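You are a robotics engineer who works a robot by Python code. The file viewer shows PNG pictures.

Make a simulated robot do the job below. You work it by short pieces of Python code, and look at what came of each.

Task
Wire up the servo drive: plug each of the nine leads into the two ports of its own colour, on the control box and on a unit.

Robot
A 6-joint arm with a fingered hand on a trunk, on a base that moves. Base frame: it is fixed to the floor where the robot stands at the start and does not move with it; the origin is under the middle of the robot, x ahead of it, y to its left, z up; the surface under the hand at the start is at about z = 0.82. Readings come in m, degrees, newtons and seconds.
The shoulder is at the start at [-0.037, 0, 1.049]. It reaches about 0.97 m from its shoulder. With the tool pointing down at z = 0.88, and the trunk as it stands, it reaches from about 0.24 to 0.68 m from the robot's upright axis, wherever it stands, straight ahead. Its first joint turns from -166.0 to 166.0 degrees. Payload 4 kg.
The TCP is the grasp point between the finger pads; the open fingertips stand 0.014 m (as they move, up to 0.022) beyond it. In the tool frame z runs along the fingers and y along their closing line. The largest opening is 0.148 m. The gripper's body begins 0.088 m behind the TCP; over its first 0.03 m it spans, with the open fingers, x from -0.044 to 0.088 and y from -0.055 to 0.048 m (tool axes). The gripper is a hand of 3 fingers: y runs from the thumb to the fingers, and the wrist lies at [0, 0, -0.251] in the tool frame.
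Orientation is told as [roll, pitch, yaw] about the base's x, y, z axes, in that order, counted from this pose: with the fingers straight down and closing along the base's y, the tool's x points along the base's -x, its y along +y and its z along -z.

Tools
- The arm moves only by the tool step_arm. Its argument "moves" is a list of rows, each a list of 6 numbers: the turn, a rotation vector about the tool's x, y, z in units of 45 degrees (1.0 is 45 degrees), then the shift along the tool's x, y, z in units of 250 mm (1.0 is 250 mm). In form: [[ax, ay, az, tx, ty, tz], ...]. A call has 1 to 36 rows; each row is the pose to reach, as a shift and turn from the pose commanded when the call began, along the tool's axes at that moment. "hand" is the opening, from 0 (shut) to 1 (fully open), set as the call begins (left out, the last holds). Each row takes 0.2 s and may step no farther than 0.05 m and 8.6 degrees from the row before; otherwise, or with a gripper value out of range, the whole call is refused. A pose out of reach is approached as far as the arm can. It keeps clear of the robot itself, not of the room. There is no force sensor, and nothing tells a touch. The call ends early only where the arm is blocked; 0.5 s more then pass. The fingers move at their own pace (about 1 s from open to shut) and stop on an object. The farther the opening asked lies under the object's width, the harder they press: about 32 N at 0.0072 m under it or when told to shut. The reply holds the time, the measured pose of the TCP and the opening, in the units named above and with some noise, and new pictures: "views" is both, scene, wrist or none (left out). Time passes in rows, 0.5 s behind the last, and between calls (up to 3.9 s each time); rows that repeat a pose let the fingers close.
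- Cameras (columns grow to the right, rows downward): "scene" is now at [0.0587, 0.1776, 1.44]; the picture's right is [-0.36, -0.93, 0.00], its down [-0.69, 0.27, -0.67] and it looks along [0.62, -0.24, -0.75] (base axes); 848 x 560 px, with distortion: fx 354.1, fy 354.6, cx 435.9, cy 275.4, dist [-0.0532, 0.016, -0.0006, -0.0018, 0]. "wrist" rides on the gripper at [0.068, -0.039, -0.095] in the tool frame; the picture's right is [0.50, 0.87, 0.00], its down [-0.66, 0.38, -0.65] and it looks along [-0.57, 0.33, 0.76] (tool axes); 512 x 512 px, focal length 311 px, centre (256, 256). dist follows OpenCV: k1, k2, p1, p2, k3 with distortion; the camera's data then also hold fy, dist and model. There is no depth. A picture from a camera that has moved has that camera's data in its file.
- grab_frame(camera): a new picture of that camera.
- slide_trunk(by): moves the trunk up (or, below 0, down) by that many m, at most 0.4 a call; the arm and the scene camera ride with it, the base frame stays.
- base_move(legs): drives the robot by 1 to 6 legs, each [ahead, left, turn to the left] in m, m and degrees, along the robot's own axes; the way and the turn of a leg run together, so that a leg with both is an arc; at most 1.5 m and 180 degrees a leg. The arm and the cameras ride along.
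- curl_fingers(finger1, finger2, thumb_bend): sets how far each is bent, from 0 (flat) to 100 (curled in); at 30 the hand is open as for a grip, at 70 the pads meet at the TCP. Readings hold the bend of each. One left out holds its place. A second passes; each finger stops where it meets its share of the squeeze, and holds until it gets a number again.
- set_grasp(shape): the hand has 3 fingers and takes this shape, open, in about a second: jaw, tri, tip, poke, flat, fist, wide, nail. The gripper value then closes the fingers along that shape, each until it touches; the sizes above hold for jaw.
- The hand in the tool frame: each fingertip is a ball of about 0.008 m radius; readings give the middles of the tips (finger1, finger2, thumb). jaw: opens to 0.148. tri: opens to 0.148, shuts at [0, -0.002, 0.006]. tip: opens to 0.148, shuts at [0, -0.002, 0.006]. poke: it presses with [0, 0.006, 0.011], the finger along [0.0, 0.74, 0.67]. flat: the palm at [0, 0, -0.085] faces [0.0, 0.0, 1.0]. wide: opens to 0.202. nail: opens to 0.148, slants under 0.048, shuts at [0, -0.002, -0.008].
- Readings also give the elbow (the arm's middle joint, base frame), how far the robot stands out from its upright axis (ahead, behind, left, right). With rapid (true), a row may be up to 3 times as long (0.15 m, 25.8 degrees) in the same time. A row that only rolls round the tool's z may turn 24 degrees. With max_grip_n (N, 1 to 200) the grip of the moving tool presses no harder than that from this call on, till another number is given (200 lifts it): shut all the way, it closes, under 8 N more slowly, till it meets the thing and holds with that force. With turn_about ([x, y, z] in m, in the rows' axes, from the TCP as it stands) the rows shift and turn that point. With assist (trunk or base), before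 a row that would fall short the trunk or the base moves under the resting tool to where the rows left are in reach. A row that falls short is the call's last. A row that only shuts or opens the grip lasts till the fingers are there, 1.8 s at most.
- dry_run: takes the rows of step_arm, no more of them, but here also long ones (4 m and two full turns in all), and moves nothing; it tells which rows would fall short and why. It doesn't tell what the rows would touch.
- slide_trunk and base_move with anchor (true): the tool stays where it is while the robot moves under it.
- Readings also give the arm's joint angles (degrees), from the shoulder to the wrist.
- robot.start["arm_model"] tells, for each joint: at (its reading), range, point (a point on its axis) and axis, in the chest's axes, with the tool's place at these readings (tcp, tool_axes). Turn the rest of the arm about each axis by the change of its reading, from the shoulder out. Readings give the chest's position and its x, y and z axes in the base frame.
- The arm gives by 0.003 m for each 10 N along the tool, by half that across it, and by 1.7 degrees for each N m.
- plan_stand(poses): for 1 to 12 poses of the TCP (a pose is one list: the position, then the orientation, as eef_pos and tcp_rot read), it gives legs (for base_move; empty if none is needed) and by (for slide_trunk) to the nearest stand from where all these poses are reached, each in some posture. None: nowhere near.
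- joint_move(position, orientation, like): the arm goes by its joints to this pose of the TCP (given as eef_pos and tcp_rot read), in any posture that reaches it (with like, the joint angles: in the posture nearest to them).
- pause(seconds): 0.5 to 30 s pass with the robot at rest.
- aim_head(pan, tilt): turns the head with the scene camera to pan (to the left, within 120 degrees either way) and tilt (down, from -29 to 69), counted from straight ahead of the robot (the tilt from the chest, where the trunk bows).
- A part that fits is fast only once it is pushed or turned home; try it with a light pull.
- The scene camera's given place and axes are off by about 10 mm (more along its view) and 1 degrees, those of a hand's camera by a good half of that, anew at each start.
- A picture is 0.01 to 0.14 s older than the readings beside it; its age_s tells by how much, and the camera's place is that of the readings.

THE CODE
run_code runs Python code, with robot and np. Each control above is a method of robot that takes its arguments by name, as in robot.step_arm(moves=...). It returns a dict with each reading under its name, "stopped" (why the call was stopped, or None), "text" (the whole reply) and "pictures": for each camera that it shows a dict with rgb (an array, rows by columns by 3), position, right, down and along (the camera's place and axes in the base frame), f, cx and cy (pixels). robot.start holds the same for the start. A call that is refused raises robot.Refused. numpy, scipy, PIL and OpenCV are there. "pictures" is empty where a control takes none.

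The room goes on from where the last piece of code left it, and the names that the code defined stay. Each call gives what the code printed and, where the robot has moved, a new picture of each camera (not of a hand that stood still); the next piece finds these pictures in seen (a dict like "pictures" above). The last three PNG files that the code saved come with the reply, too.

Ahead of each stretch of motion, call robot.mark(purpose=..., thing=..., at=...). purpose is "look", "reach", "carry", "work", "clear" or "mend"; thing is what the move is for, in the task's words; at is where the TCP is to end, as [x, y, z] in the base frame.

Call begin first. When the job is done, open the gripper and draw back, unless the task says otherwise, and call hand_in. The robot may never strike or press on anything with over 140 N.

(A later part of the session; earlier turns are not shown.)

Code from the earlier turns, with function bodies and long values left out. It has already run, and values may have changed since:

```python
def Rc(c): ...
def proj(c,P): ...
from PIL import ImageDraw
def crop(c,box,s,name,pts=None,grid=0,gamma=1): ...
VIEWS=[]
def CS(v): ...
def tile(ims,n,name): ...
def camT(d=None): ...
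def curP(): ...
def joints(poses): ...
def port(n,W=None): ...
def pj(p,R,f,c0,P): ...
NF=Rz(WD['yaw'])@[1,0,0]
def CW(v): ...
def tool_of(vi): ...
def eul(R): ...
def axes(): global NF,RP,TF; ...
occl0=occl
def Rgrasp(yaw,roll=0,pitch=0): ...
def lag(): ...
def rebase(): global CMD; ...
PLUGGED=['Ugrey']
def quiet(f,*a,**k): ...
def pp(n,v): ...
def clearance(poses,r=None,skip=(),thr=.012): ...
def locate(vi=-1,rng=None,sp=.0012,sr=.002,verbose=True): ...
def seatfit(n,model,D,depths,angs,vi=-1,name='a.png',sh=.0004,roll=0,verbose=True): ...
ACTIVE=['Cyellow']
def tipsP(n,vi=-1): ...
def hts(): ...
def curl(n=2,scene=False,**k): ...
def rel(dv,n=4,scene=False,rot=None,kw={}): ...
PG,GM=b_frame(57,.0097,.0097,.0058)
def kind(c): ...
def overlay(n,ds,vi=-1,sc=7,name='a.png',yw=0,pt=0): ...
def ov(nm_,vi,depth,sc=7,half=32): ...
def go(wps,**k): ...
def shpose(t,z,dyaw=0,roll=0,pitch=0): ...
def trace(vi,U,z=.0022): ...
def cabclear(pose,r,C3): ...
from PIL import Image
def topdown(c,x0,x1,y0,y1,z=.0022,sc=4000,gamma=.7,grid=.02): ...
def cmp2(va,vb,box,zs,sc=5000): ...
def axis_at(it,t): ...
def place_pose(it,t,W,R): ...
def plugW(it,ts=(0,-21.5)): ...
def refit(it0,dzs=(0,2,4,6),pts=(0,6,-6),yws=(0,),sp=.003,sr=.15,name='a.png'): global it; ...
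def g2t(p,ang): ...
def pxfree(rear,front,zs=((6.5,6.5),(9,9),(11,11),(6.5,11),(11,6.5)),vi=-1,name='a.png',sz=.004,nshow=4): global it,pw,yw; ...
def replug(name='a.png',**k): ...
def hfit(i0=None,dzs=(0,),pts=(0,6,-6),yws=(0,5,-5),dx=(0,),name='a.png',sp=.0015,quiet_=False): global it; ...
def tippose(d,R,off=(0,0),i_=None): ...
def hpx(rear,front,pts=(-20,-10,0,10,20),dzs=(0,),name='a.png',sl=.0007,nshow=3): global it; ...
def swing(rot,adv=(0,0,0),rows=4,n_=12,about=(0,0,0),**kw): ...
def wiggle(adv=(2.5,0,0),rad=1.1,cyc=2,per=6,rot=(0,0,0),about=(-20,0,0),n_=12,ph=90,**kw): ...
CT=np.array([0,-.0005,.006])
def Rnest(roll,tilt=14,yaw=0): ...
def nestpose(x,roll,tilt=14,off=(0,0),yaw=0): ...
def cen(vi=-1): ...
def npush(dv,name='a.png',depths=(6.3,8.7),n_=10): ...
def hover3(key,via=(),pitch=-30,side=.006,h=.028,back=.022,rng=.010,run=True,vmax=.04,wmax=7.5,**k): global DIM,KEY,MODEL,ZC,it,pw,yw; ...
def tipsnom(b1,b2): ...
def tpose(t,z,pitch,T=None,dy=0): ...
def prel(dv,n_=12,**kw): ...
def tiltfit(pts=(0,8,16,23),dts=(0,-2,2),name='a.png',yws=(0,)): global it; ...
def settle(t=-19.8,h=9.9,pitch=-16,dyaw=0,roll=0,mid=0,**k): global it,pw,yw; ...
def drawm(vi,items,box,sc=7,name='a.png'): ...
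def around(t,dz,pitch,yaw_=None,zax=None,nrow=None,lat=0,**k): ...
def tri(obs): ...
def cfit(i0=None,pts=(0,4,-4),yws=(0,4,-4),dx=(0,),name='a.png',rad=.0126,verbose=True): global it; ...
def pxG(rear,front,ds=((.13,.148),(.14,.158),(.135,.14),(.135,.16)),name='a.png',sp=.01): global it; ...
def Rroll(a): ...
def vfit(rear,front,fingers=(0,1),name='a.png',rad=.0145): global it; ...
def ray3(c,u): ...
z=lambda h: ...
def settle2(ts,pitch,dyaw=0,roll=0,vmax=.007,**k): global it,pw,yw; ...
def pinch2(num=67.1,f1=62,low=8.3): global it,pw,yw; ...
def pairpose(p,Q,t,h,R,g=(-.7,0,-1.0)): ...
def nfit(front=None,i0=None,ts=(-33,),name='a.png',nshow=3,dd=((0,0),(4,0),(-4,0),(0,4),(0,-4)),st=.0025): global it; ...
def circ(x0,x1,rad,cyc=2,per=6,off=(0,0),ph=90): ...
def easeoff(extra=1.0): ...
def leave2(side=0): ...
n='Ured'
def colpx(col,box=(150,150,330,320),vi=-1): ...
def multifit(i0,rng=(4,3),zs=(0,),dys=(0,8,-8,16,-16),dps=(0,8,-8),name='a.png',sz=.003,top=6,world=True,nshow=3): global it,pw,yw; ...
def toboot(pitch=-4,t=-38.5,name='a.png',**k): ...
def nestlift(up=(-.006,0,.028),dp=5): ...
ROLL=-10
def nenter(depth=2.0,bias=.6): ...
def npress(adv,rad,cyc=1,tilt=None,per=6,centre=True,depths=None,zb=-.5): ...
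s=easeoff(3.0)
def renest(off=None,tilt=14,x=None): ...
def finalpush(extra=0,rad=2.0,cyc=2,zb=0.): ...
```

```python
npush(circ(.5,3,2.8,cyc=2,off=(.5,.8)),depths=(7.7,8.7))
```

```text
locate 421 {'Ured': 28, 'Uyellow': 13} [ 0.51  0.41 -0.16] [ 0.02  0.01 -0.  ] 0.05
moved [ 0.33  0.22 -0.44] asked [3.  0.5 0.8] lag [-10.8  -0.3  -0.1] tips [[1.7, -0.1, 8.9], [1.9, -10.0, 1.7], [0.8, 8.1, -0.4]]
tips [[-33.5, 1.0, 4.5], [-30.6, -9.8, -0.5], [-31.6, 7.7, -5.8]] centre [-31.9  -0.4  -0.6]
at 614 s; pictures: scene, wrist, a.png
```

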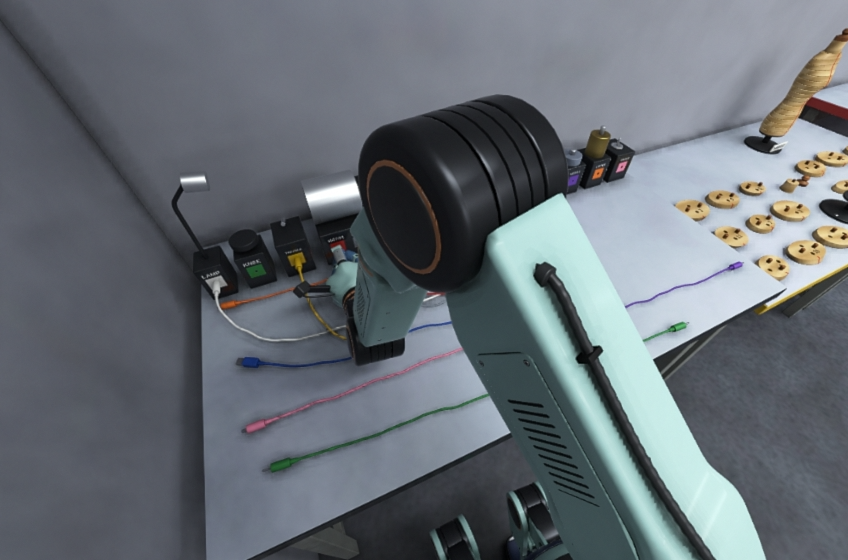

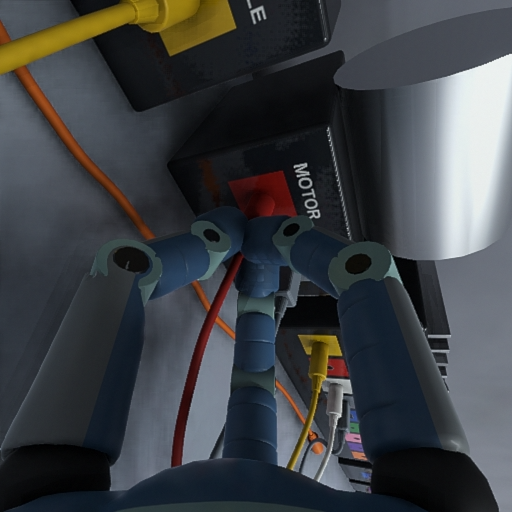

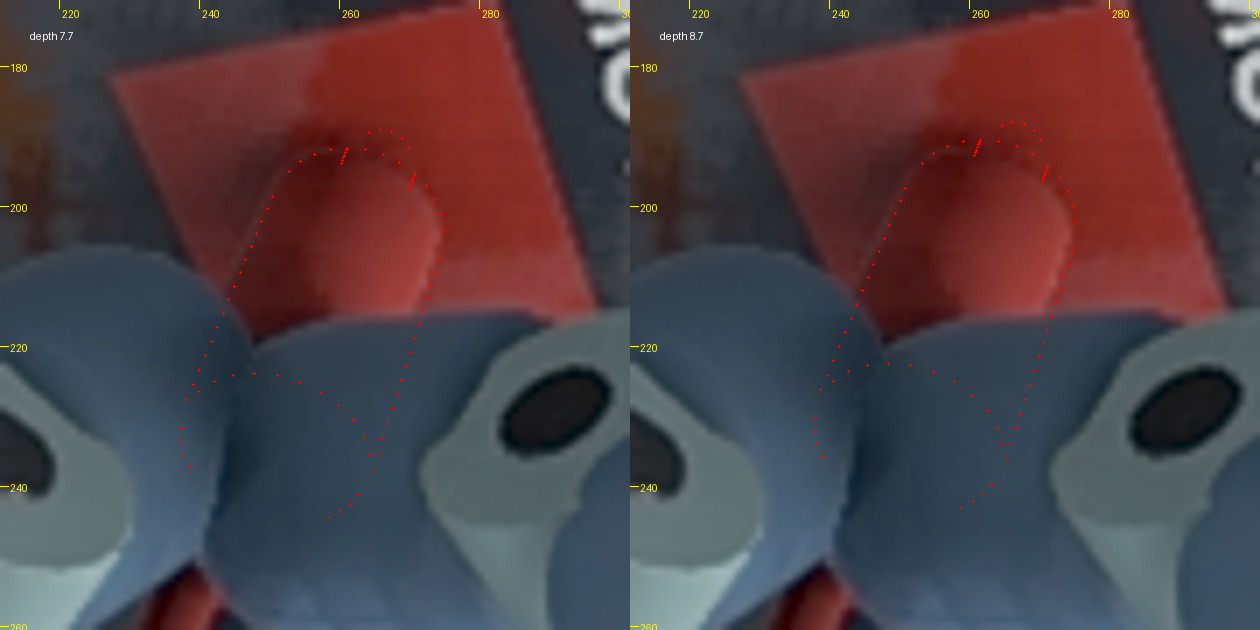

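```python
npush([(-1,0,1.5),(-1.5,0,3.2),(-1.5,2,4.2),(-1.5,0,5.5),(-1.5,-2,4.2),(-1.5,0,3.2)],depths=(7.7,8.7))
```

```text
locate 422 {'Ured': 27, 'Uyellow': 13} [-0.35  1.59 -0.76] [ 0.03 -0.05  0.03] 0.09
moved [0.3  0.13 2.83] asked [-1.5  0.   3.2] lag [-9.  -0.2 -0.4] tips [[0.7, 0.6, 8.4], [1.2, -9.7, 1.1], [1.2, 7.6, 0.3]]
tips [[-34.1, 1.7, 6.4], [-30.7, -9.5, 1.6], [-31.2, 7.5, -2.1]] centre [-32.   -0.1   2. ]
at 616 s; pictures: scene, wrist, a.png
```

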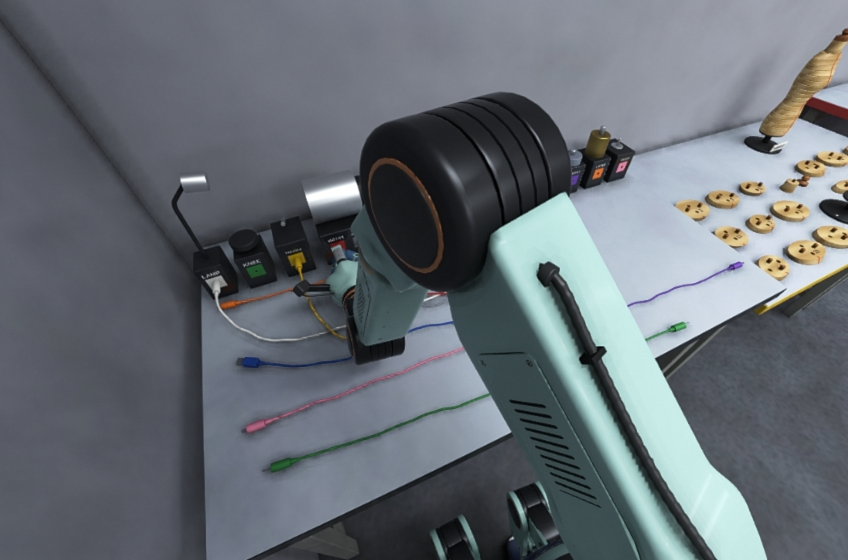

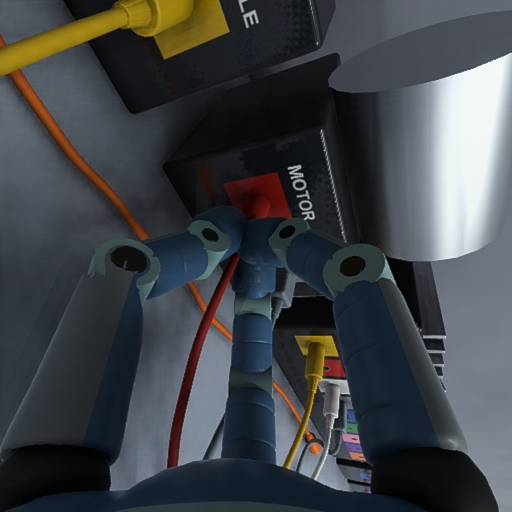

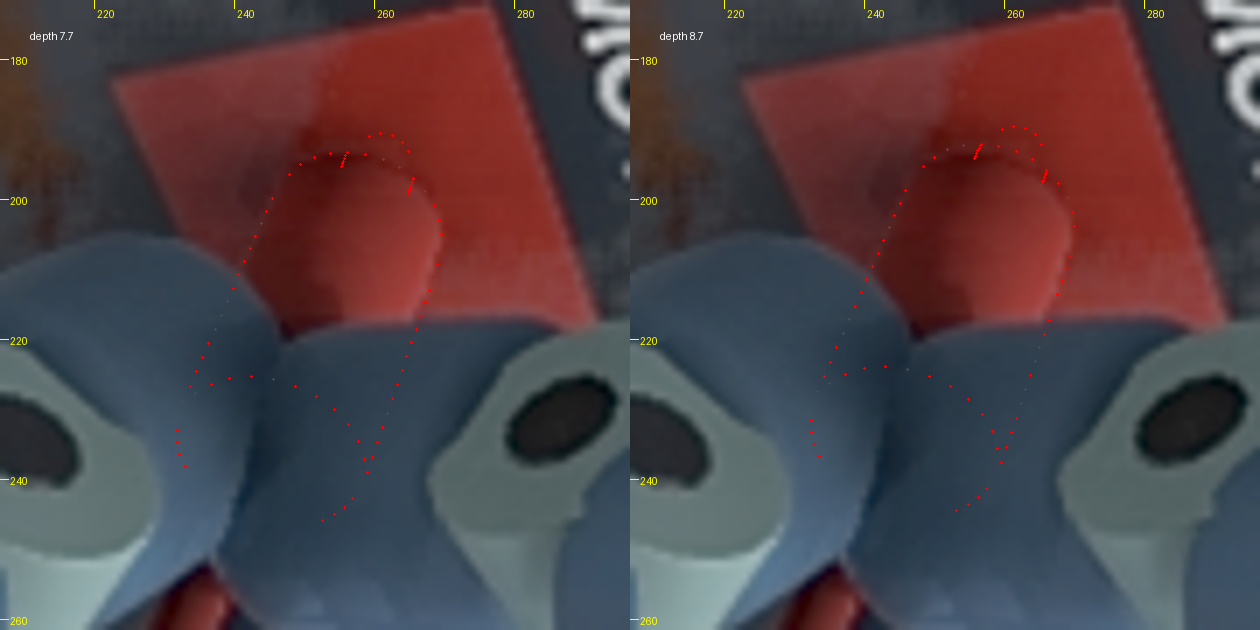

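```python
l=lag();rel([(l[0]*.5,0,-1.5),(l[0]-1.5,0,-2.8)],n=2)
curl(finger1=62.5,finger2=66,thumb_bend=65.3,n=16)
s=seatfit(n,MODEL,DIM,[6.7,7.7,8.7],[(0,0)],sh=.0005,name='b.png');overlay(n,[7.7,8.7],sc=7)
```

```text
locate 423 {'Ured': 28, 'Uyellow': 13} [0.35 0.09 1.24] [0.01 0.01 0.04] 0.08
moved [-1.56  0.11 -2.33] asked [-10.5   0.   -2.8] lag [-0.1 -0.   0.1] tips [[3.6, -1.2, 10.1], [2.5, -10.2, 2.9], [0.6, 6.9, 0.2]]
locate 424 {'Ured': 23, 'Ugrey': 13, 'Uyellow': 13} [0.93 1.07 0.72] [0.06 0.01 0.  ] 0.06
bend [62.0, 66.0, 65.0] tips [[14.9, -1.1, 22.3], [-1.5, -13.1, -2.4], [-2.3, 14.7, -4.2]] lag [ 1.4 -0.5 -1.2]
score 46 med 0.34 depth 9.4 ang [-0.1 -2.9  2.9] rear [-25.6  -1.8  -1.7] hole [-0.5 -0.4]
score 46 med 0.34 depth 9.4 ang [-0.1 -2.9  2.9] rear [-25.6  -1.8  -1.6] hole [-0.5 -0.4]
score 46 med 0.34 depth 9.4 ang [-0.1 -2.8  2.9] rear [-25.6  -1.8  -1.6] hole [-0.5 -0.4]
tips [[-25.3, 3.1, 20.6], [-32.1, -13.9, -5.6], [-33.3, 13.1, -12.3]]
at 618 s; pictures: scene, wrist, b.png, a.png
```

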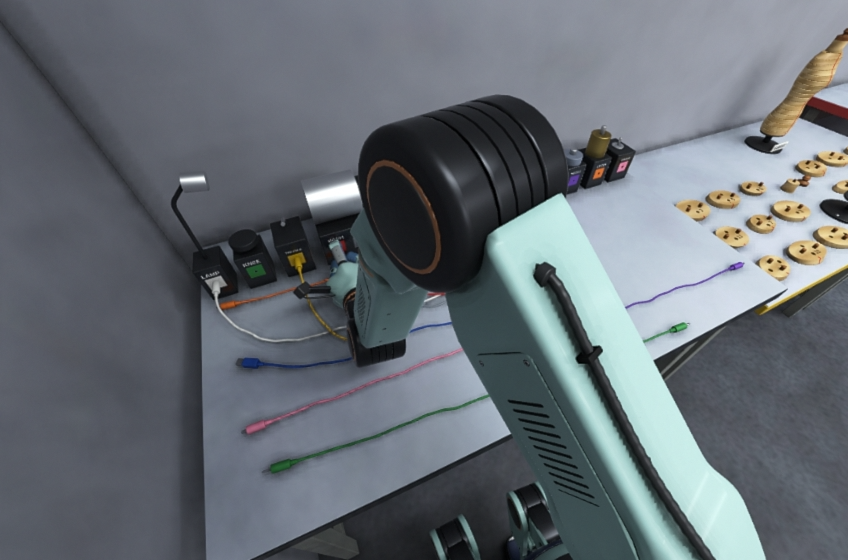

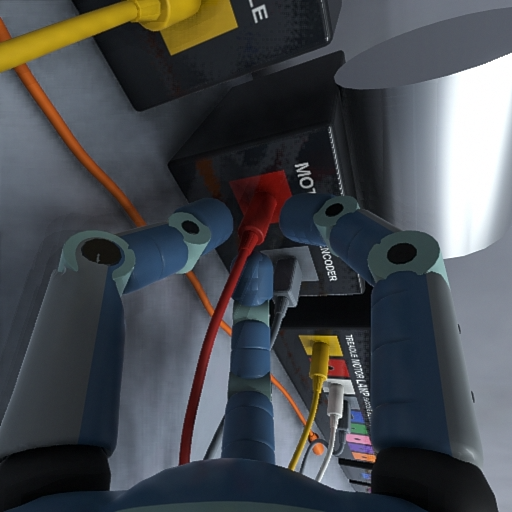

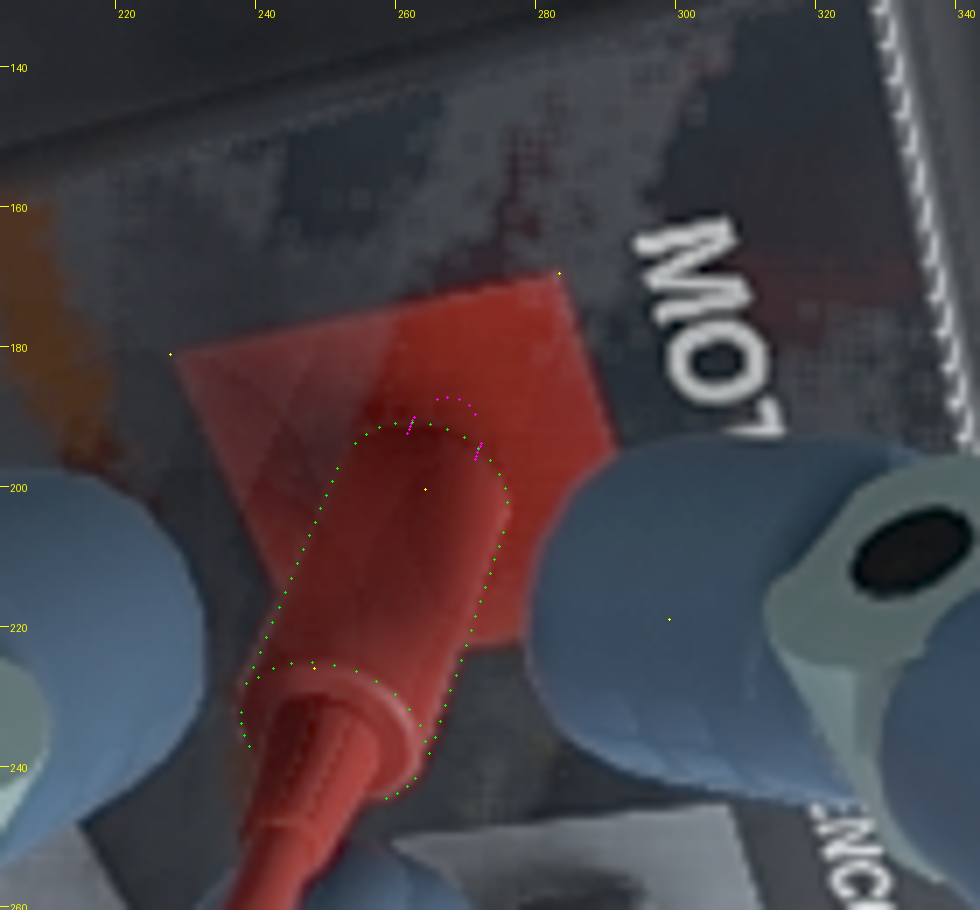

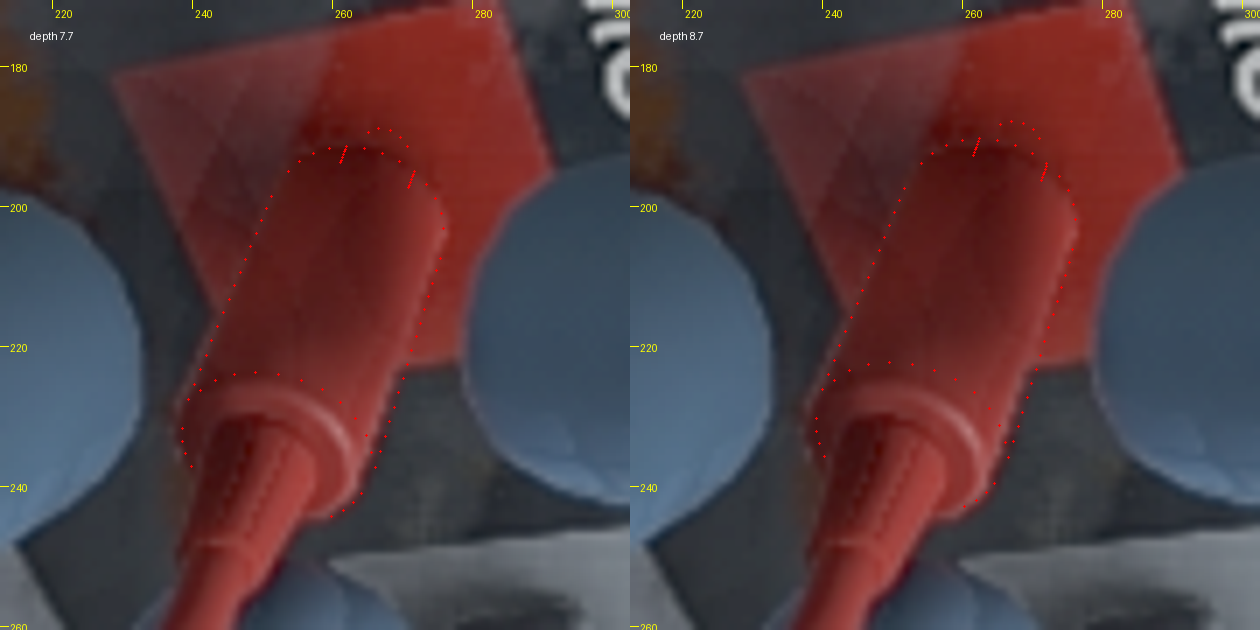

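```python
def tight(nm_,vi):
    global n
    old=ACTIVE[:];ACTIVE[:]=[nm_];quiet(locate,vi,sp=.003,sr=.001);ACTIVE[:]=old;M,D,_=kind(nm_[1:]);L=D['l']*1000
    s_=quiet(seatfit,nm_,M,D,[L-1.5,L-.7,L],[(0,0),(0,-3)],vi=vi,sh=.00012,name=None)
    print(nm_,vi,'depth %.2f'%s_['depth'],eul(RP.T@s_['Rw']),'rear',s_['rear'].round(1),'sc',round(s_['sc']),np.median(abs(s_['e'])).round(2));return s_
for nm_,vi in [('Uwhite',392),('Uwhite',397),('Uwhite',398),('Ured',417),('Ured',418),('Ured',424)]: tight(nm_,vi)
def edgecrop(nm_,vi,half=30,sc=10,g=.6):
    c=CW(VIEWS[vi]);m=proj(c,port(nm_)-NF*.011);im=c['rgb'][int(m[1])-half:int(m[1])+half,int(m[0])-half:int(m[0])+half].astype(float)
    lo,hi=np.percentile(im,1,axis=(0,1)),np.percentile(im,99,axis=(0,1));im=np.clip((im-lo)/(hi-lo),0,1)**g
    return Image.fromarray((im*255).astype('u1')).resize((2*half*sc,)*2,Image.BICUBIC)
tile([edgecrop('Ured',417),edgecrop('Ured',424)],2,'a.png')
```

```text
Uwhite 392 depth 7.96 [-0.1 -3.5  2.2] rear [-27.   -1.1  -1.6] sc 46 0.16
Uwhite 397 depth 9.66 [-0.  -1.2 -0. ] rear [-25.4   0.1  -0.6] sc 40 0.3
Uwhite 398 depth 9.61 [ 0.  -1.4 -0.1] rear [-25.5   0.1  -0.7] sc 40 0.29
Ured 417 depth 7.88 [ 0.  -5.3 -0.2] rear [-27.1   0.1  -2.6] sc 44 0.29
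Ured 418 depth 8.05 [-0.1 -5.1  0.9] rear [-26.9  -0.4  -2.5] sc 41 0.28
Ured 424 depth 8.82 [-0.1 -2.9  2.6] rear [-26.2  -1.2  -1.4] sc 44 0.4
at 618 s; pictures: a.png
```

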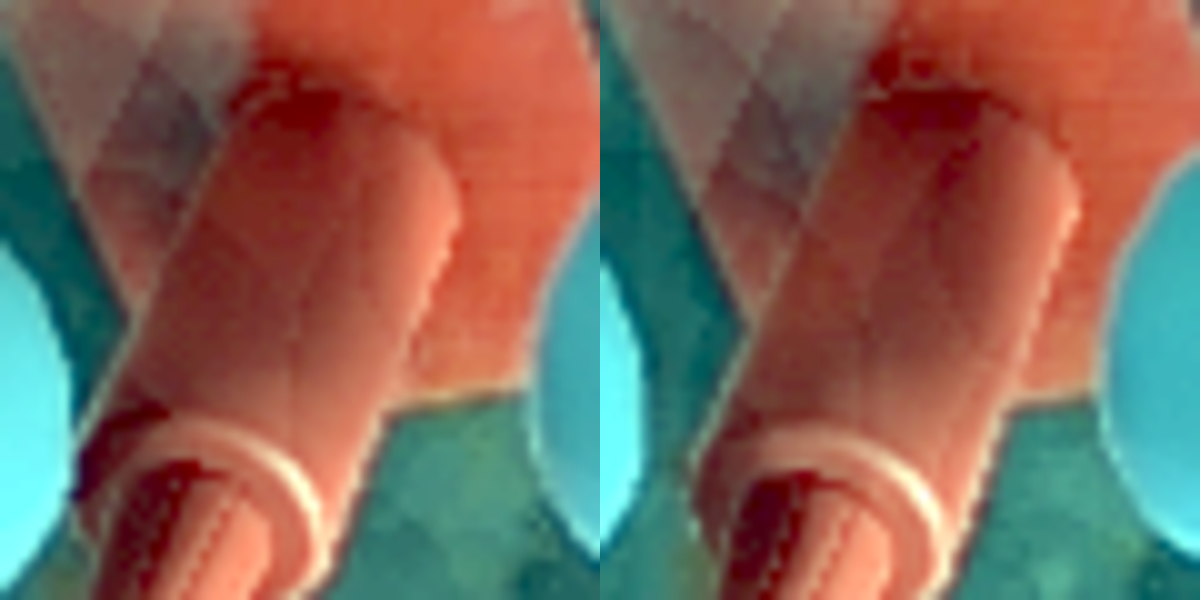

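```python
L_=[]
for vi in range(300,334):
    tp,tR=tool_of(vi);d=(tp+tR@CT-port('Cwhite'))@RP*1000
    if np.linalg.norm(d)<70: L_.append((vi,d.round(0).tolist(),VIEWS[vi]['r']['bend']))
print(L_[-14:])
for vi,d,b in L_[-14:]:
    if b[0]<65: tight('Cwhite',vi)
for vi in (403,408,410): tight('Cwhite',vi)
tile([ov('Cwhite',403,8.7,sc=10,half=25),ov('Cwhite',410,8.7,sc=10,half=25),ov('Cyellow',403,13.4,sc=10,half=25)],3,'a.png')
```

```text
[(317, [-36.0, 2.0, 1.0], [64.0, 68.0, 69.0]), (318, [-39.0, 1.0, 0.0], [64.0, 68.0, 69.0]), (319, [-38.0, 1.0, 1.0], [70.0, 69.0, 69.0]), (320, [-34.0, 0.0, -1.0], [71.0, 68.0, 70.0]), (321, [-31.0, 0.0, 1.0], [73.0, 69.0, 70.0]), (322, [-30.0, 0.0, 1.0], [73.0, 69.0, 70.0]), (323, [-30.0, -1.0, 3.0], [74.0, 69.0, 69.0]), (324, [-33.0, 1.0, 1.0], [68.0, 68.0, 70.0]), (325, [-35.0, -1.0, 0.0], [62.0, 66.0, 64.0]), (326, [-37.0, -0.0, 2.0], [62.0, 67.0, 65.0]), (327, [-36.0, 0.0, 1.0], [70.0, 69.0, 70.0]), (328, [-31.0, 2.0, 2.0], [71.0, 68.0, 70.0]), (329, [-33.0, 1.0, 1.0], [70.0, 68.0, 69.0]), (330, [-32.0, 1.0, -0.0], [62.0, 66.0, 64.0])]
Cwhite 317 depth 7.34 [0.  1.  1.1] rear [-27.8  -0.5   0.5] sc 33 0.23
Cwhite 318 depth 6.67 [-0.   1.5  0.4] rear [-28.4  -0.2   0.8] sc 30 0.28
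Cwhite 325 depth 7.34 [-0.1 -3.4  3.4] rear [-27.6  -1.6  -1.6] sc 51 0.17
Cwhite 326 depth 7.26 [-0.1 -2.9  2.8] rear [-27.8  -1.4  -1.4] sc 52 0.15
Cwhite 330 depth 8.94 [ 0.  -1.7 -0.4] rear [-26.1   0.2  -0.8] sc 51 0.2
Cwhite 403 depth 8.13 [-0.1 -4.   2.4] rear [-26.9  -1.2  -1.9] sc 24 0.26
Cwhite 408 depth 11.14 [-0.1 -5.7  1.5] rear [-23.8  -0.7  -2.4] sc 36 0.26
Cwhite 410 depth 4.05 [0.  1.  0.7] rear [-31.   -0.4   0.5] sc 32 0.24
at 618 s; pictures: a.png
```

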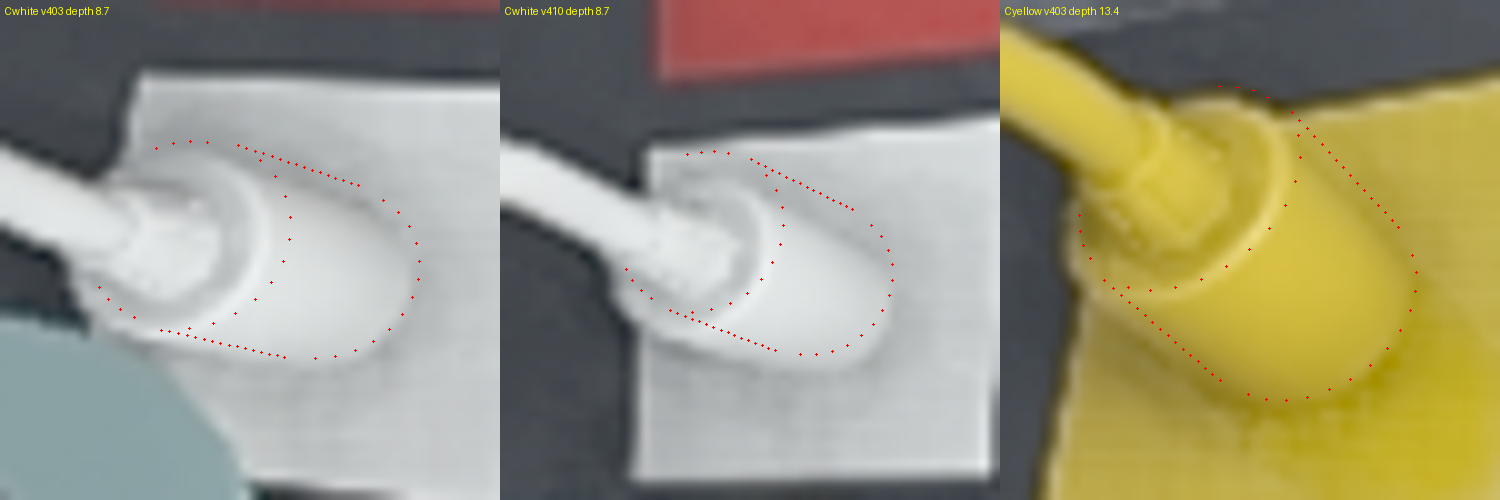

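```python
quiet(locate);s=tight('Ured',len(VIEWS)-1);ROLL=-3
clearance([nestpose(-39,ROLL,8),nestpose(-30,ROLL,8)],thr=.03,skip=(n,))
renest(off=(-.5,-1.5),tilt=8,x=-38.5)
```

```text
Ured 424 depth 8.82 [-0.1 -2.9  2.6] rear [-26.2  -1.2  -1.4] sc 44 0.4
clearance mm: {'unit': (18.7, 'f1tip', 1), 'table': (13.5, 'thpip', 0), 'Ugrey': (10.5, 'f2dip', 1)}
clearance mm: {'table': (12.0, 'thpip', 3), 'Ugrey': (8.7, 'f2dip', 0)}
4 rows; q min [-20.  35. 118.  18. -72.  42.] max [-20.  38. 120.  19. -63.  50.] err 0.0
locate 425 {'Ured': 27, 'Ugrey': 8, 'Uyellow': 14} [0.61 0.67 0.28] [ 0.05  0.   -0.01] 0.1
miss mm [-1.5 -0.6  0.5] deg [-0.   0.1  0.2] lag [-1.5 -0.6  0.5] bend [62.0, 66.0, 65.0] tips [[14.9, -1.1, 22.3], [-1.5, -13.1, -2.4], [-2.3, 14.7, -4.2]]
locate 426 {'Ured': 32, 'Uyellow': 14} [0.53 0.72 0.33] [ 0.03 -0.    0.01] 0.06
bend [69.0, 69.0, 70.0] tips [[7.9, -0.6, 11.8], [1.1, -7.9, -0.6], [1.2, 7.0, 1.1]] lag [-1.4 -0.4  0.6]
[-39.4  -1.8  -0.2] [[-38.6, -1.4, 8.7], [-39.4, -9.5, -5.1], [-40.2, 5.5, -4.3]]
at 620 s; pictures: scene, wrist, a.png
```

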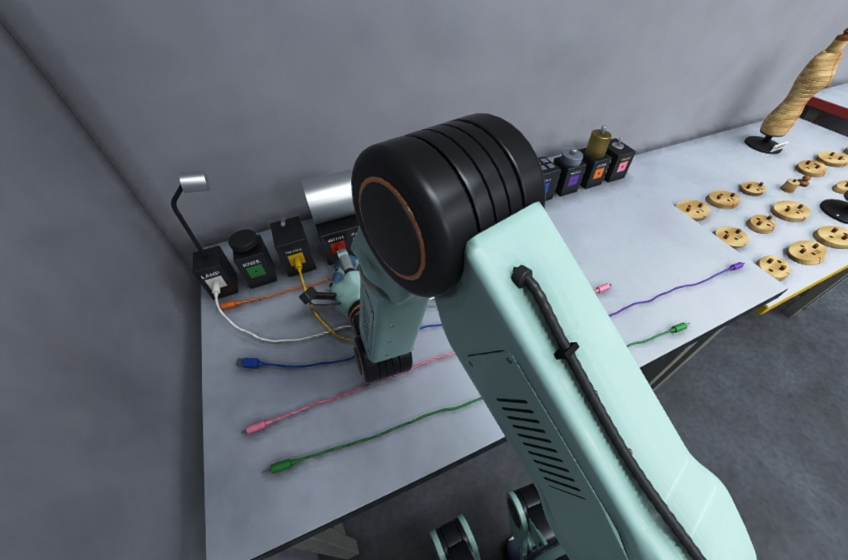

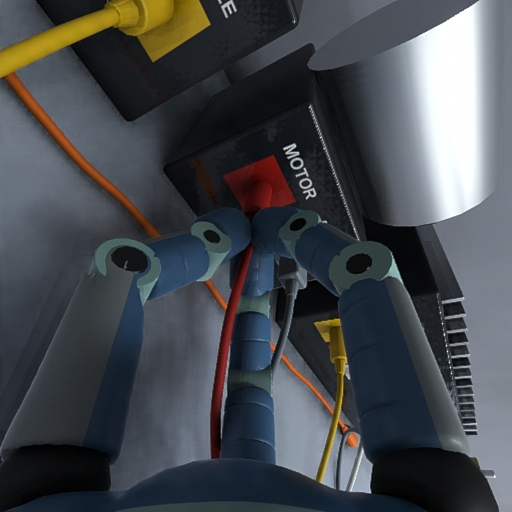

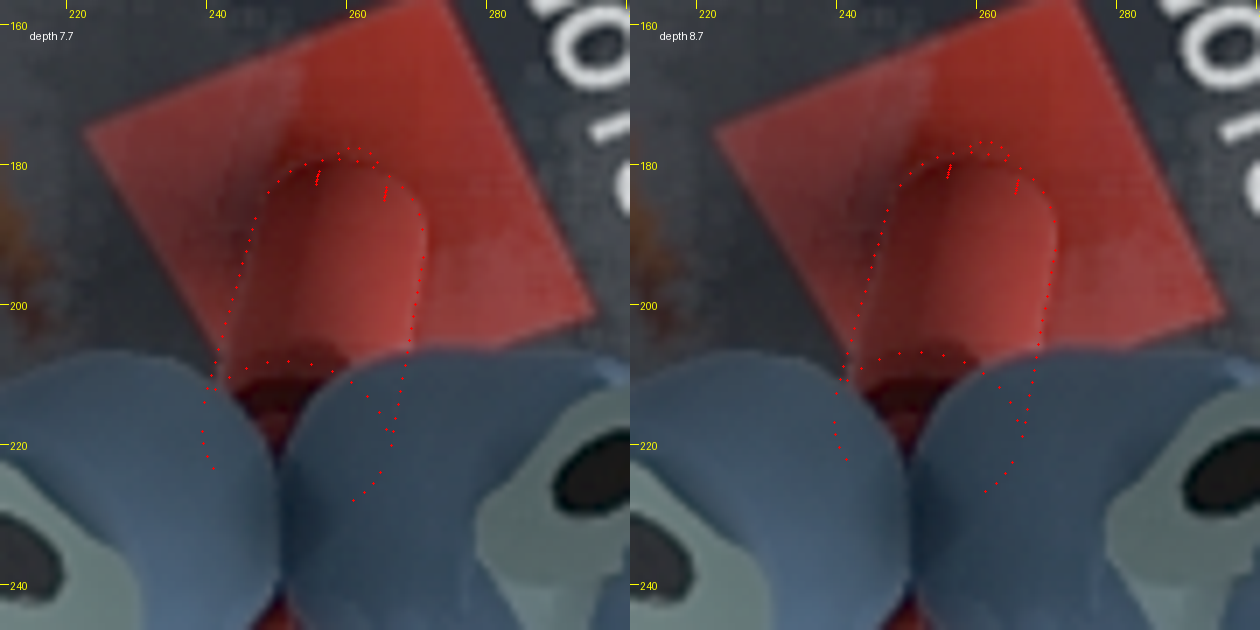

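```python
finalpush(extra=1,rad=2.0,zb=.8)
```

```text
locate 427 {'Ured': 24, 'Uyellow': 15} [-0.16  0.97  0.43] [ 0.01 -0.03  0.04] 0.07
moved [8.85 1.3  4.06] asked [17.1  1.8  1. ] lag [-8.2 -0.5  3.1] tips [[5.9, 2.3, 8.9], [-0.2, -7.9, -2.9], [0.1, 9.6, -0.6]]
tips [[-30.4, 2.6, 9.1], [-30.8, -8.3, -3.7], [-31.7, 9.3, -2.3]] centre [-31.    1.2   1. ]
at 624 s; pictures: scene, wrist, a.png
```

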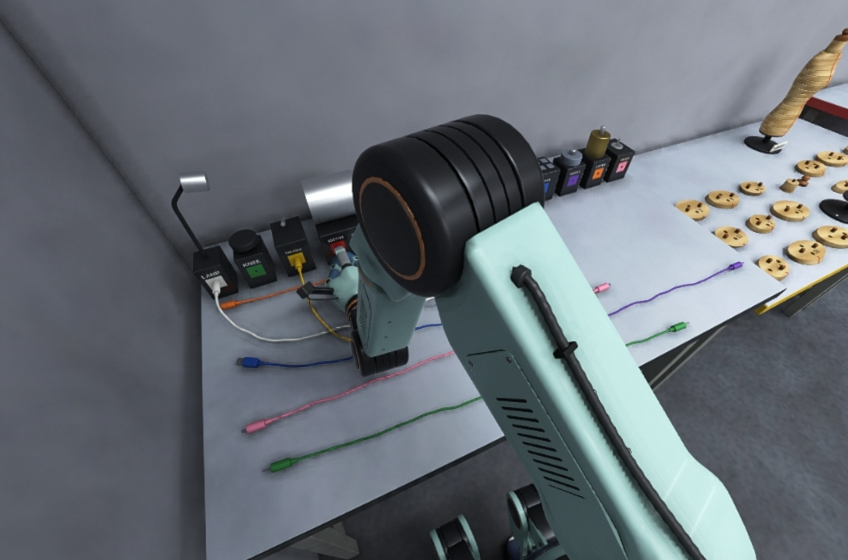

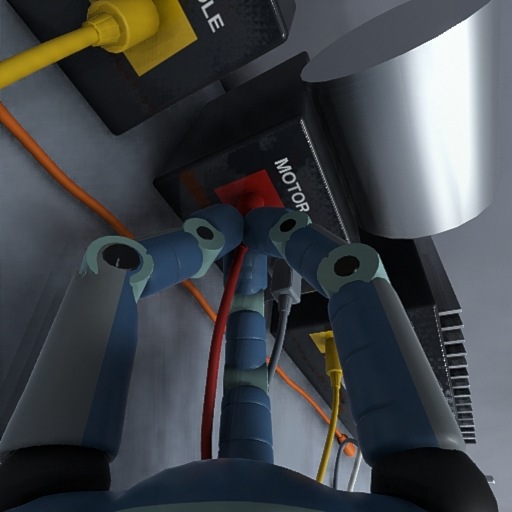

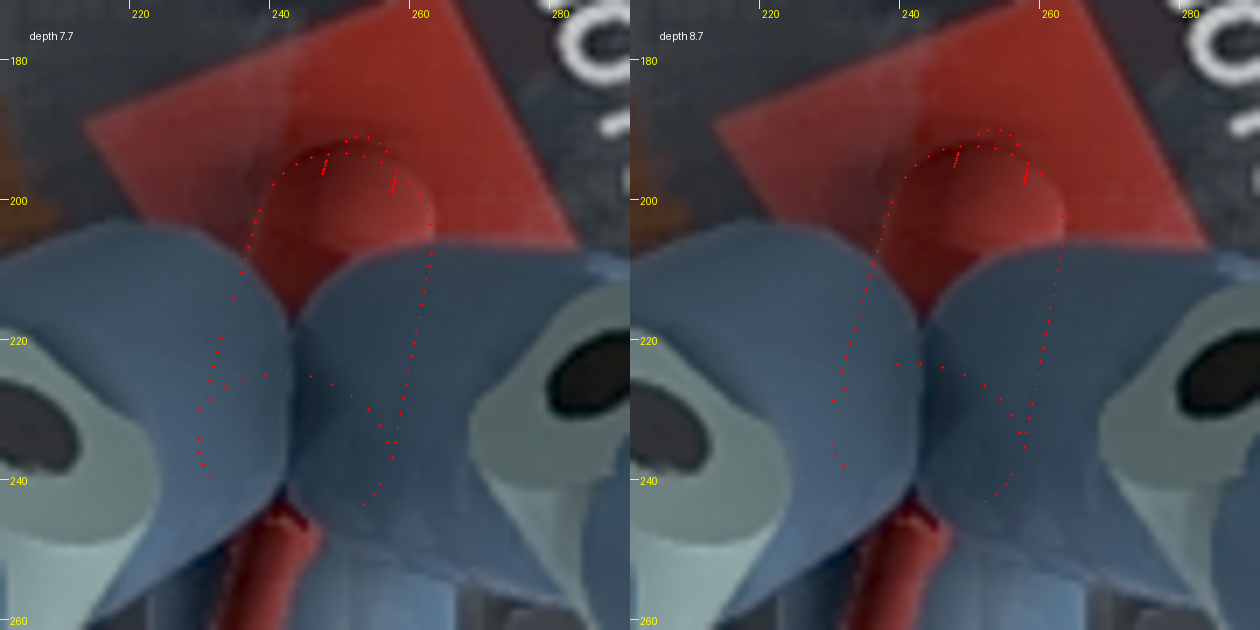

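```python
s=easeoff(1.5);s=tight(n,len(VIEWS)-1)
```

```text
locate 428 {'Ured': 26, 'Uyellow': 15} [0.51 0.91 0.61] [ 0.03 -0.01  0.03] 0.05
moved [-1.18  1.19 -2.96] asked [-9.7  0.   0. ] lag [0.3 0.7 0.1] tips [[8.0, -1.8, 13.6], [2.0, -11.1, 1.3], [1.6, 5.4, 2.3]]
locate 429 {'Ured': 24, 'Ugrey': 13, 'Uyellow': 15} [0.42 0.02 1.26] [ 0.04 -0.    0.03] 0.1
bend [62.0, 65.0, 64.0] tips [[15.5, -0.2, 23.8], [-1.3, -13.8, -3.0], [-2.3, 16.4, -4.3]] lag [-0.3 -0.2  0.5]
score 37 med 0.23 depth 9.0 ang [0.  0.2 1.2] rear [-26.1  -0.9   0.4] hole [-0.3  0.3]
score 37 med 0.23 depth 9.0 ang [0.  0.2 1.2] rear [-26.1  -0.8   0.4] hole [-0.3  0.3]
score 37 med 0.22 depth 9.1 ang [-0.1 -2.5  5. ] rear [-25.8  -2.5  -0.7] hole [-0.2  0.4]
tips [[-29.6, 1.3, 24.3], [-33.3, -13.9, -6.4], [-34.1, 16.1, -9.5]]
Ured 429 depth 8.55 [0.1 3.1 1.9] rear [-26.5  -0.9   1.6] sc 44 0.2
at 626 s; pictures: scene, wrist, b.png, a.png
```

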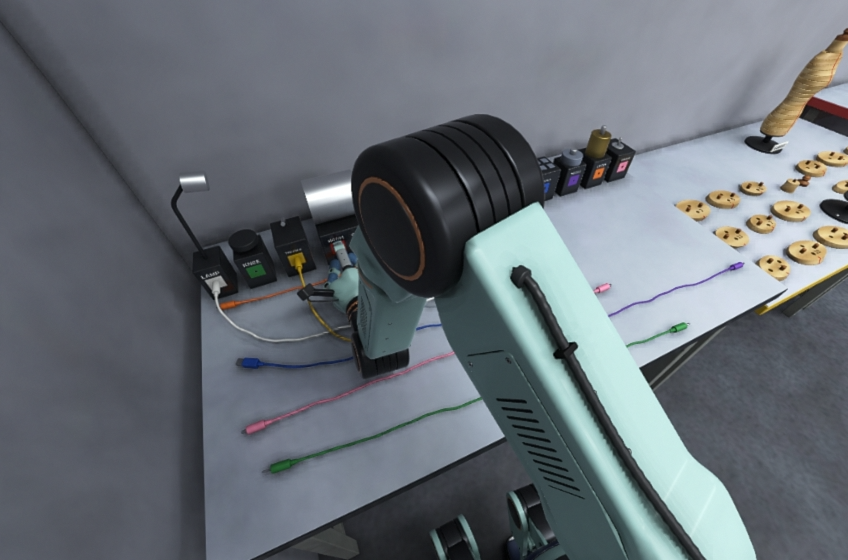

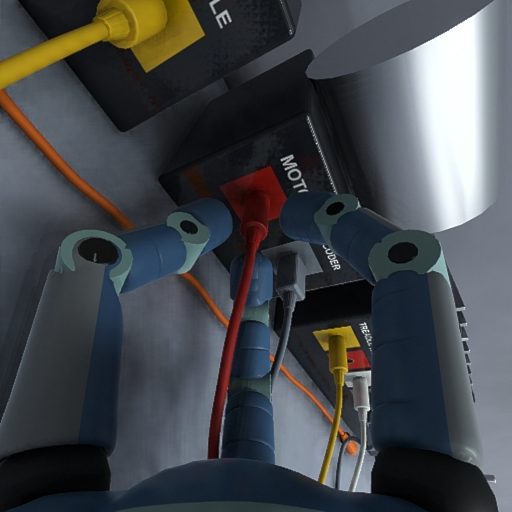

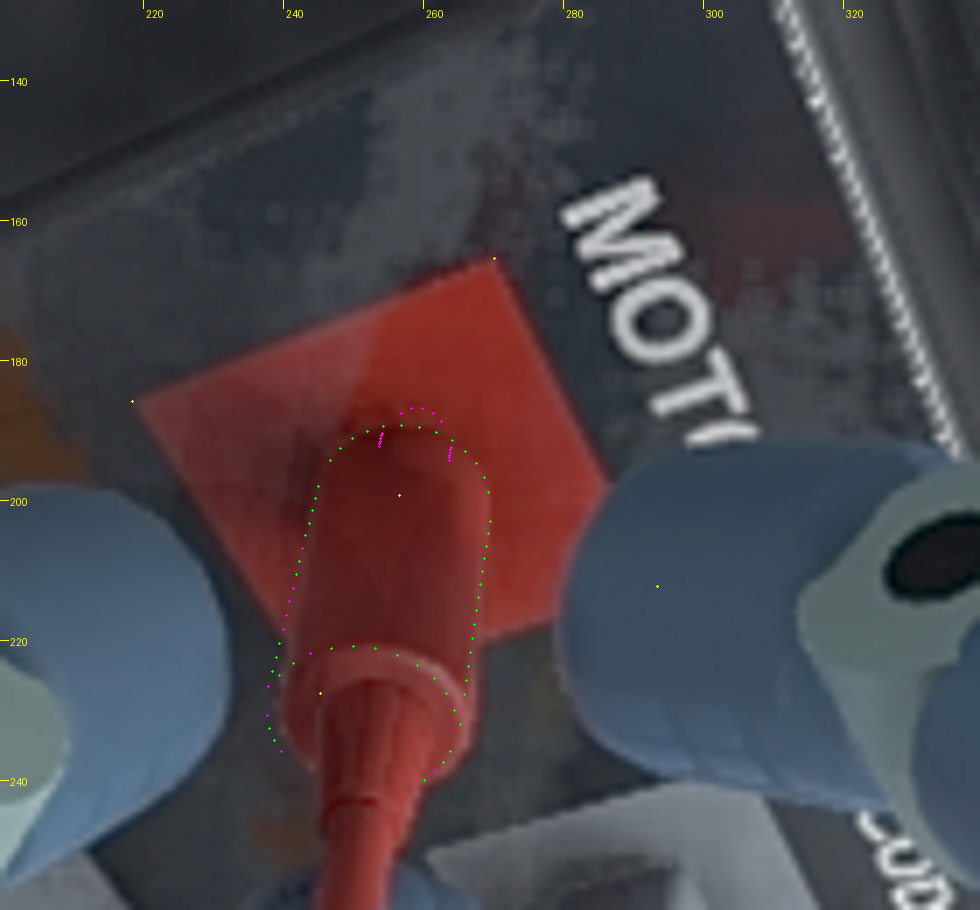

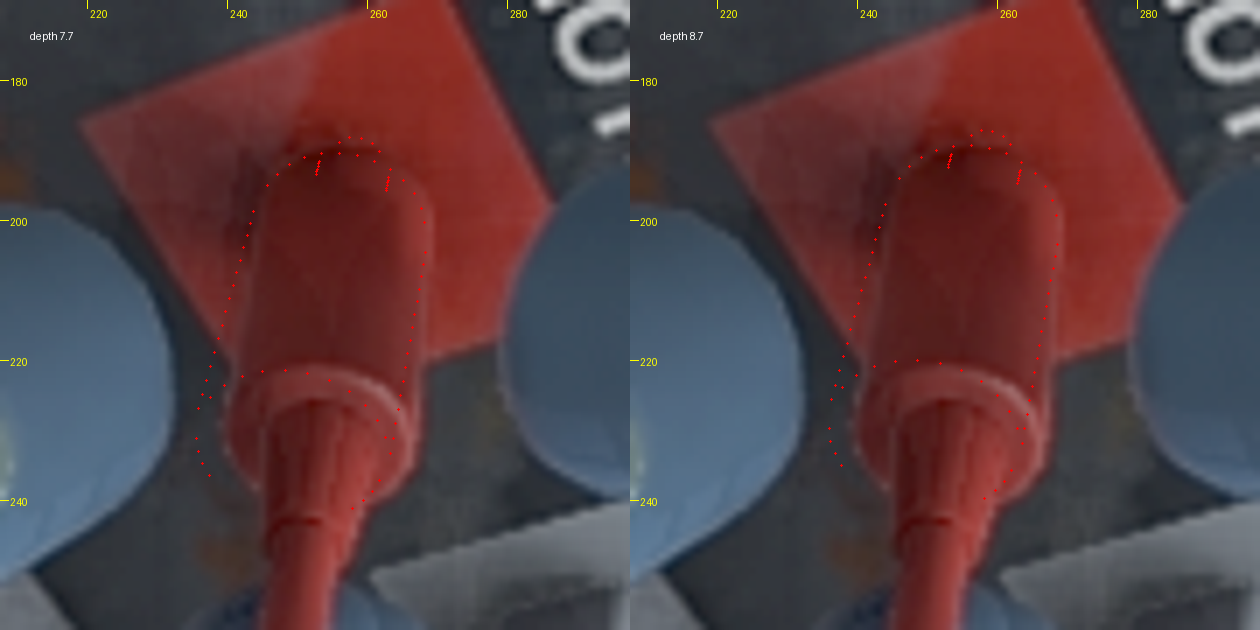

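```python
def ovp(nm_,vi,pw_,Q,sc=8,half=32):
    M,D,_=kind(nm_[1:]);c=CW(VIEWS[vi]);P,T=M(D,Q.T@(c['position']-pw_));P=P[P[:,0]<1e-4];m=proj(c,port(nm_)-NF*.012)
    box=(m[0]-half,m[1]-half,m[0]+half,m[1]+half);im=crop(c,box,sc,None,gamma=.5);d=ImageDraw.Draw(im)
    for p in P:
        u=proj(c,pw_+Q@p);X,Y=(u[0]+.5-int(box[0]))*sc,(u[1]+.5-int(box[1]))*sc;d.ellipse([X-1,Y-1,X+1,Y+1],fill=(0,255,0))
    d.text((5,5),'%s v%d'%(nm_,vi),fill=(255,255,0));return im
for vi in (426,427,428): quiet(locate,vi,sp=.003,sr=.001)
tile([ovp(n,vi,s['pw'],s['Rw']) for vi in (426,427,428,429)],2,'a.png')
```

```text
at 626 s; pictures: a.png
```

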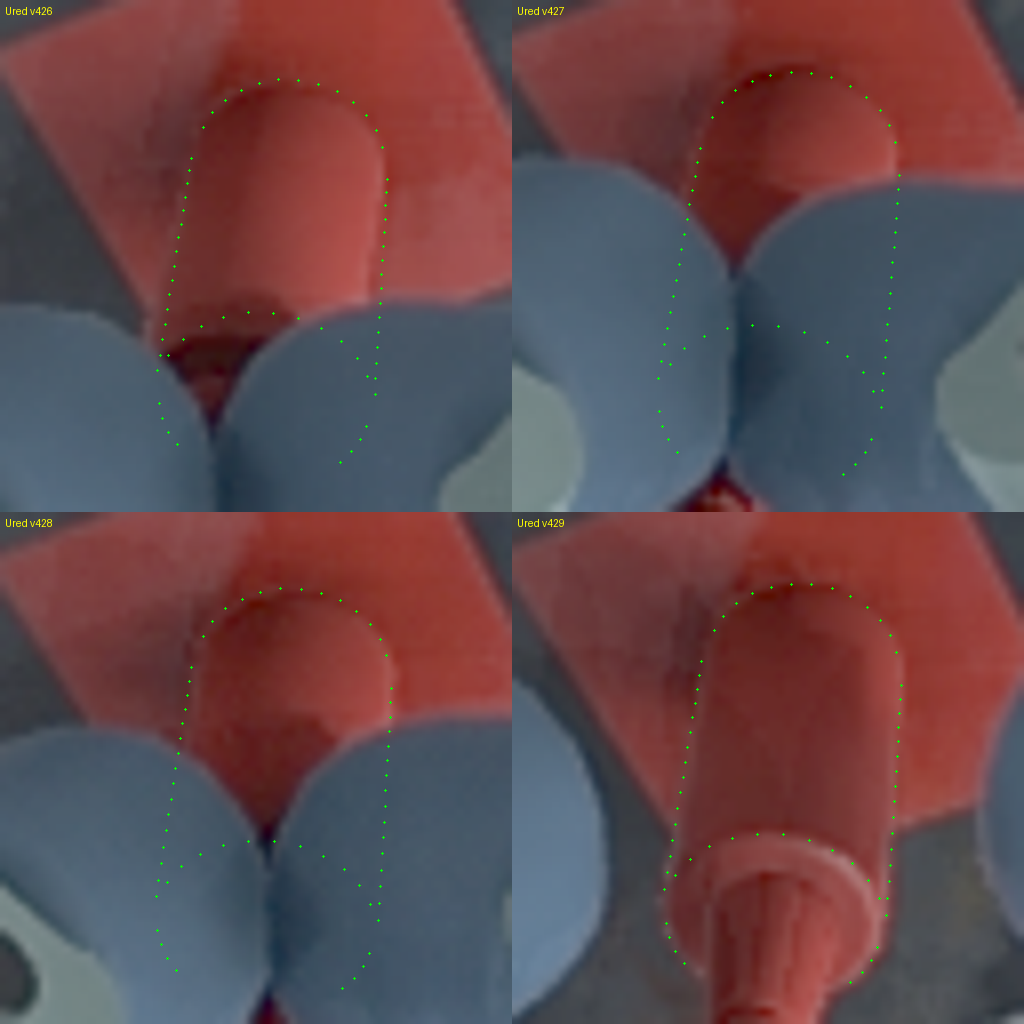

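```python
ct=camT();RCt=Rc(ct)
def camat(P,R):
    tp=P-R@PG;return tp+R@ct['position'],R@RCt
def seeing(P,R,names):
    o,RC=camat(P,R);out={}
    for k in names:
        X=port(k)-NF*.002;u=pj(o,RC,ct['f'],256.,X[None])[0];d=X-o;oc=occl0(((X-(P-R@PG))@R)[None],VIEWS[-1]['r'],.003)[0]
        out[k]=(u.round(0).tolist(),int(np.degrees(np.arcsin(d@NF/np.linalg.norm(d)))),int(np.linalg.norm(d)*1000),bool(oc))
    return out
for P_,a in [((.745,.235,.915),(-50,15,-10)),((.74,.225,.915),(-60,10,0)),((.745,.22,.92),(-45,0,-15)),((.75,.23,.92),(-40,0,-25)),((.735,.21,.91),(-65,15,-10))]:
    P_=np.array(P_);R_=Rgrasp(*a);print(P_,a,seeing(P_,R_,['Ured','Ugrey','Cwhite']));clearance([(P_,R_)],thr=.03);print(joints([(P_,R_)])[0].round(0))
```

```text
[0.745 0.235 0.915] (-50, 15, -10) {'Ured': ([174.0, 133.0], 16, 192, False), 'Ugrey': ([249.0, 131.0], 15, 211, False), 'Cwhite': ([408.0, 126.0], 9, 323, False)}
clearance mm: {}
[[-32.  27.  95. 110. -55.  17.]]
[0.74  0.225 0.915] (-60, 10, 0) {'Ured': ([117.0, 132.0], 16, 183, False), 'Ugrey': ([195.0, 121.0], 14, 205, False), 'Cwhite': ([341.0, 102.0], 9, 325, False)}
clearance mm: {}
[[-35.  35.  87. 109. -71.  19.]]
[0.745 0.22  0.92 ] (-45, 0, -15) {'Ured': ([158.0, 95.0], 11, 181, False), 'Ugrey': ([240.0, 112.0], 10, 201, False), 'Cwhite': ([393.0, 144.0], 6, 316, False)}
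clearance mm: {}
[[-29.  27.  90. 122. -56. -12.]]
[0.75 0.23 0.92] (-40, 0, -25) {'Ured': ([205.0, 99.0], 6, 182, False), 'Ugrey': ([281.0, 122.0], 6, 202, False), 'Cwhite': ([436.0, 169.0], 3, 316, False)}
clearance mm: {}
[[-26.  26.  86. 136. -52. -29.]]
[0.735 0.21  0.91 ] (-65, 15, -10) {'Ured': ([88.0, 129.0], 16, 180, False), 'Ugrey': ([177.0, 104.0], 15, 193, False), 'Cwhite': ([364.0, 50.0], 10, 296, False)}
clearance mm: {}
[[-31.  31.  89. 117. -65.  20.]]
at 626 s; pictures: none, as the robot has not moved
```

```python
PLUGGED.append('Ured');ACTIVE[:]=[]
robot.mark(purpose='clear',thing='red lead plug',at=[.745,.22,.92])
curl(finger1=62,finger2=64.7,thumb_bend=64.7);rebase();P,R=curP()
go([(P+RP@[-.003,0,.010],R),(P+RP@[-.012,0,.030],Rgrasp(-2,-2,16)),(np.array([.755,.232,.914]),Rgrasp(-22,0,2)),(np.array([.745,.22,.92]),Rgrasp(-45,0,-15))],vmax=.02,wmax=7.5,n=16,scene=True)
tile([ov('Ured',len(VIEWS)-1,8.7,sc=9,half=36),ov('Ugrey',len(VIEWS)-1,12.8,sc=9,half=36)],2,'a.png')
topdown(CS(VIEWS[-1]),.36,.86,-.62,.30,z=.003,sc=1700,grid=.05).save('b.png')
```

```text
locate 430 {'Ured': 24, 'Ugrey': 16, 'Uyellow': 15} [ 0.43 -0.04  1.3 ] [0.04 0.   0.03] 0.1
bend [62.0, 64.0, 64.0] tips [[15.5, -0.2, 23.8], [-1.7, -15.7, -3.9], [-2.1, 16.7, -3.6]] lag [-0.1 -0.1  0.4]
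clearance mm: {'Ugrey': (8.3, 'f2dip', 0), 'Ured': (3.5, 'f2tip', 0)}
12 rows; q min [-30.  24.  90.  18. -71. -12.] max [-20.  37. 120. 122. -47.  49.] err 0.0
locate 431 {'Ured': 29, 'Ugrey': 32} [ 0.18  0.11 -0.06] [ 0.04  0.   -0.01] 0.08
miss mm [-0.3 -1.  -0.2] deg [0.1 0.2 0.1] lag [-0.3 -1.  -0.2] bend [62.0, 64.0, 64.0] tips [[15.3, 0.3, 22.5], [-2.6, -16.1, -5.0], [-2.1, 16.7, -3.6]]
at 629 s; pictures: scene, wrist, a.png, b.png
```

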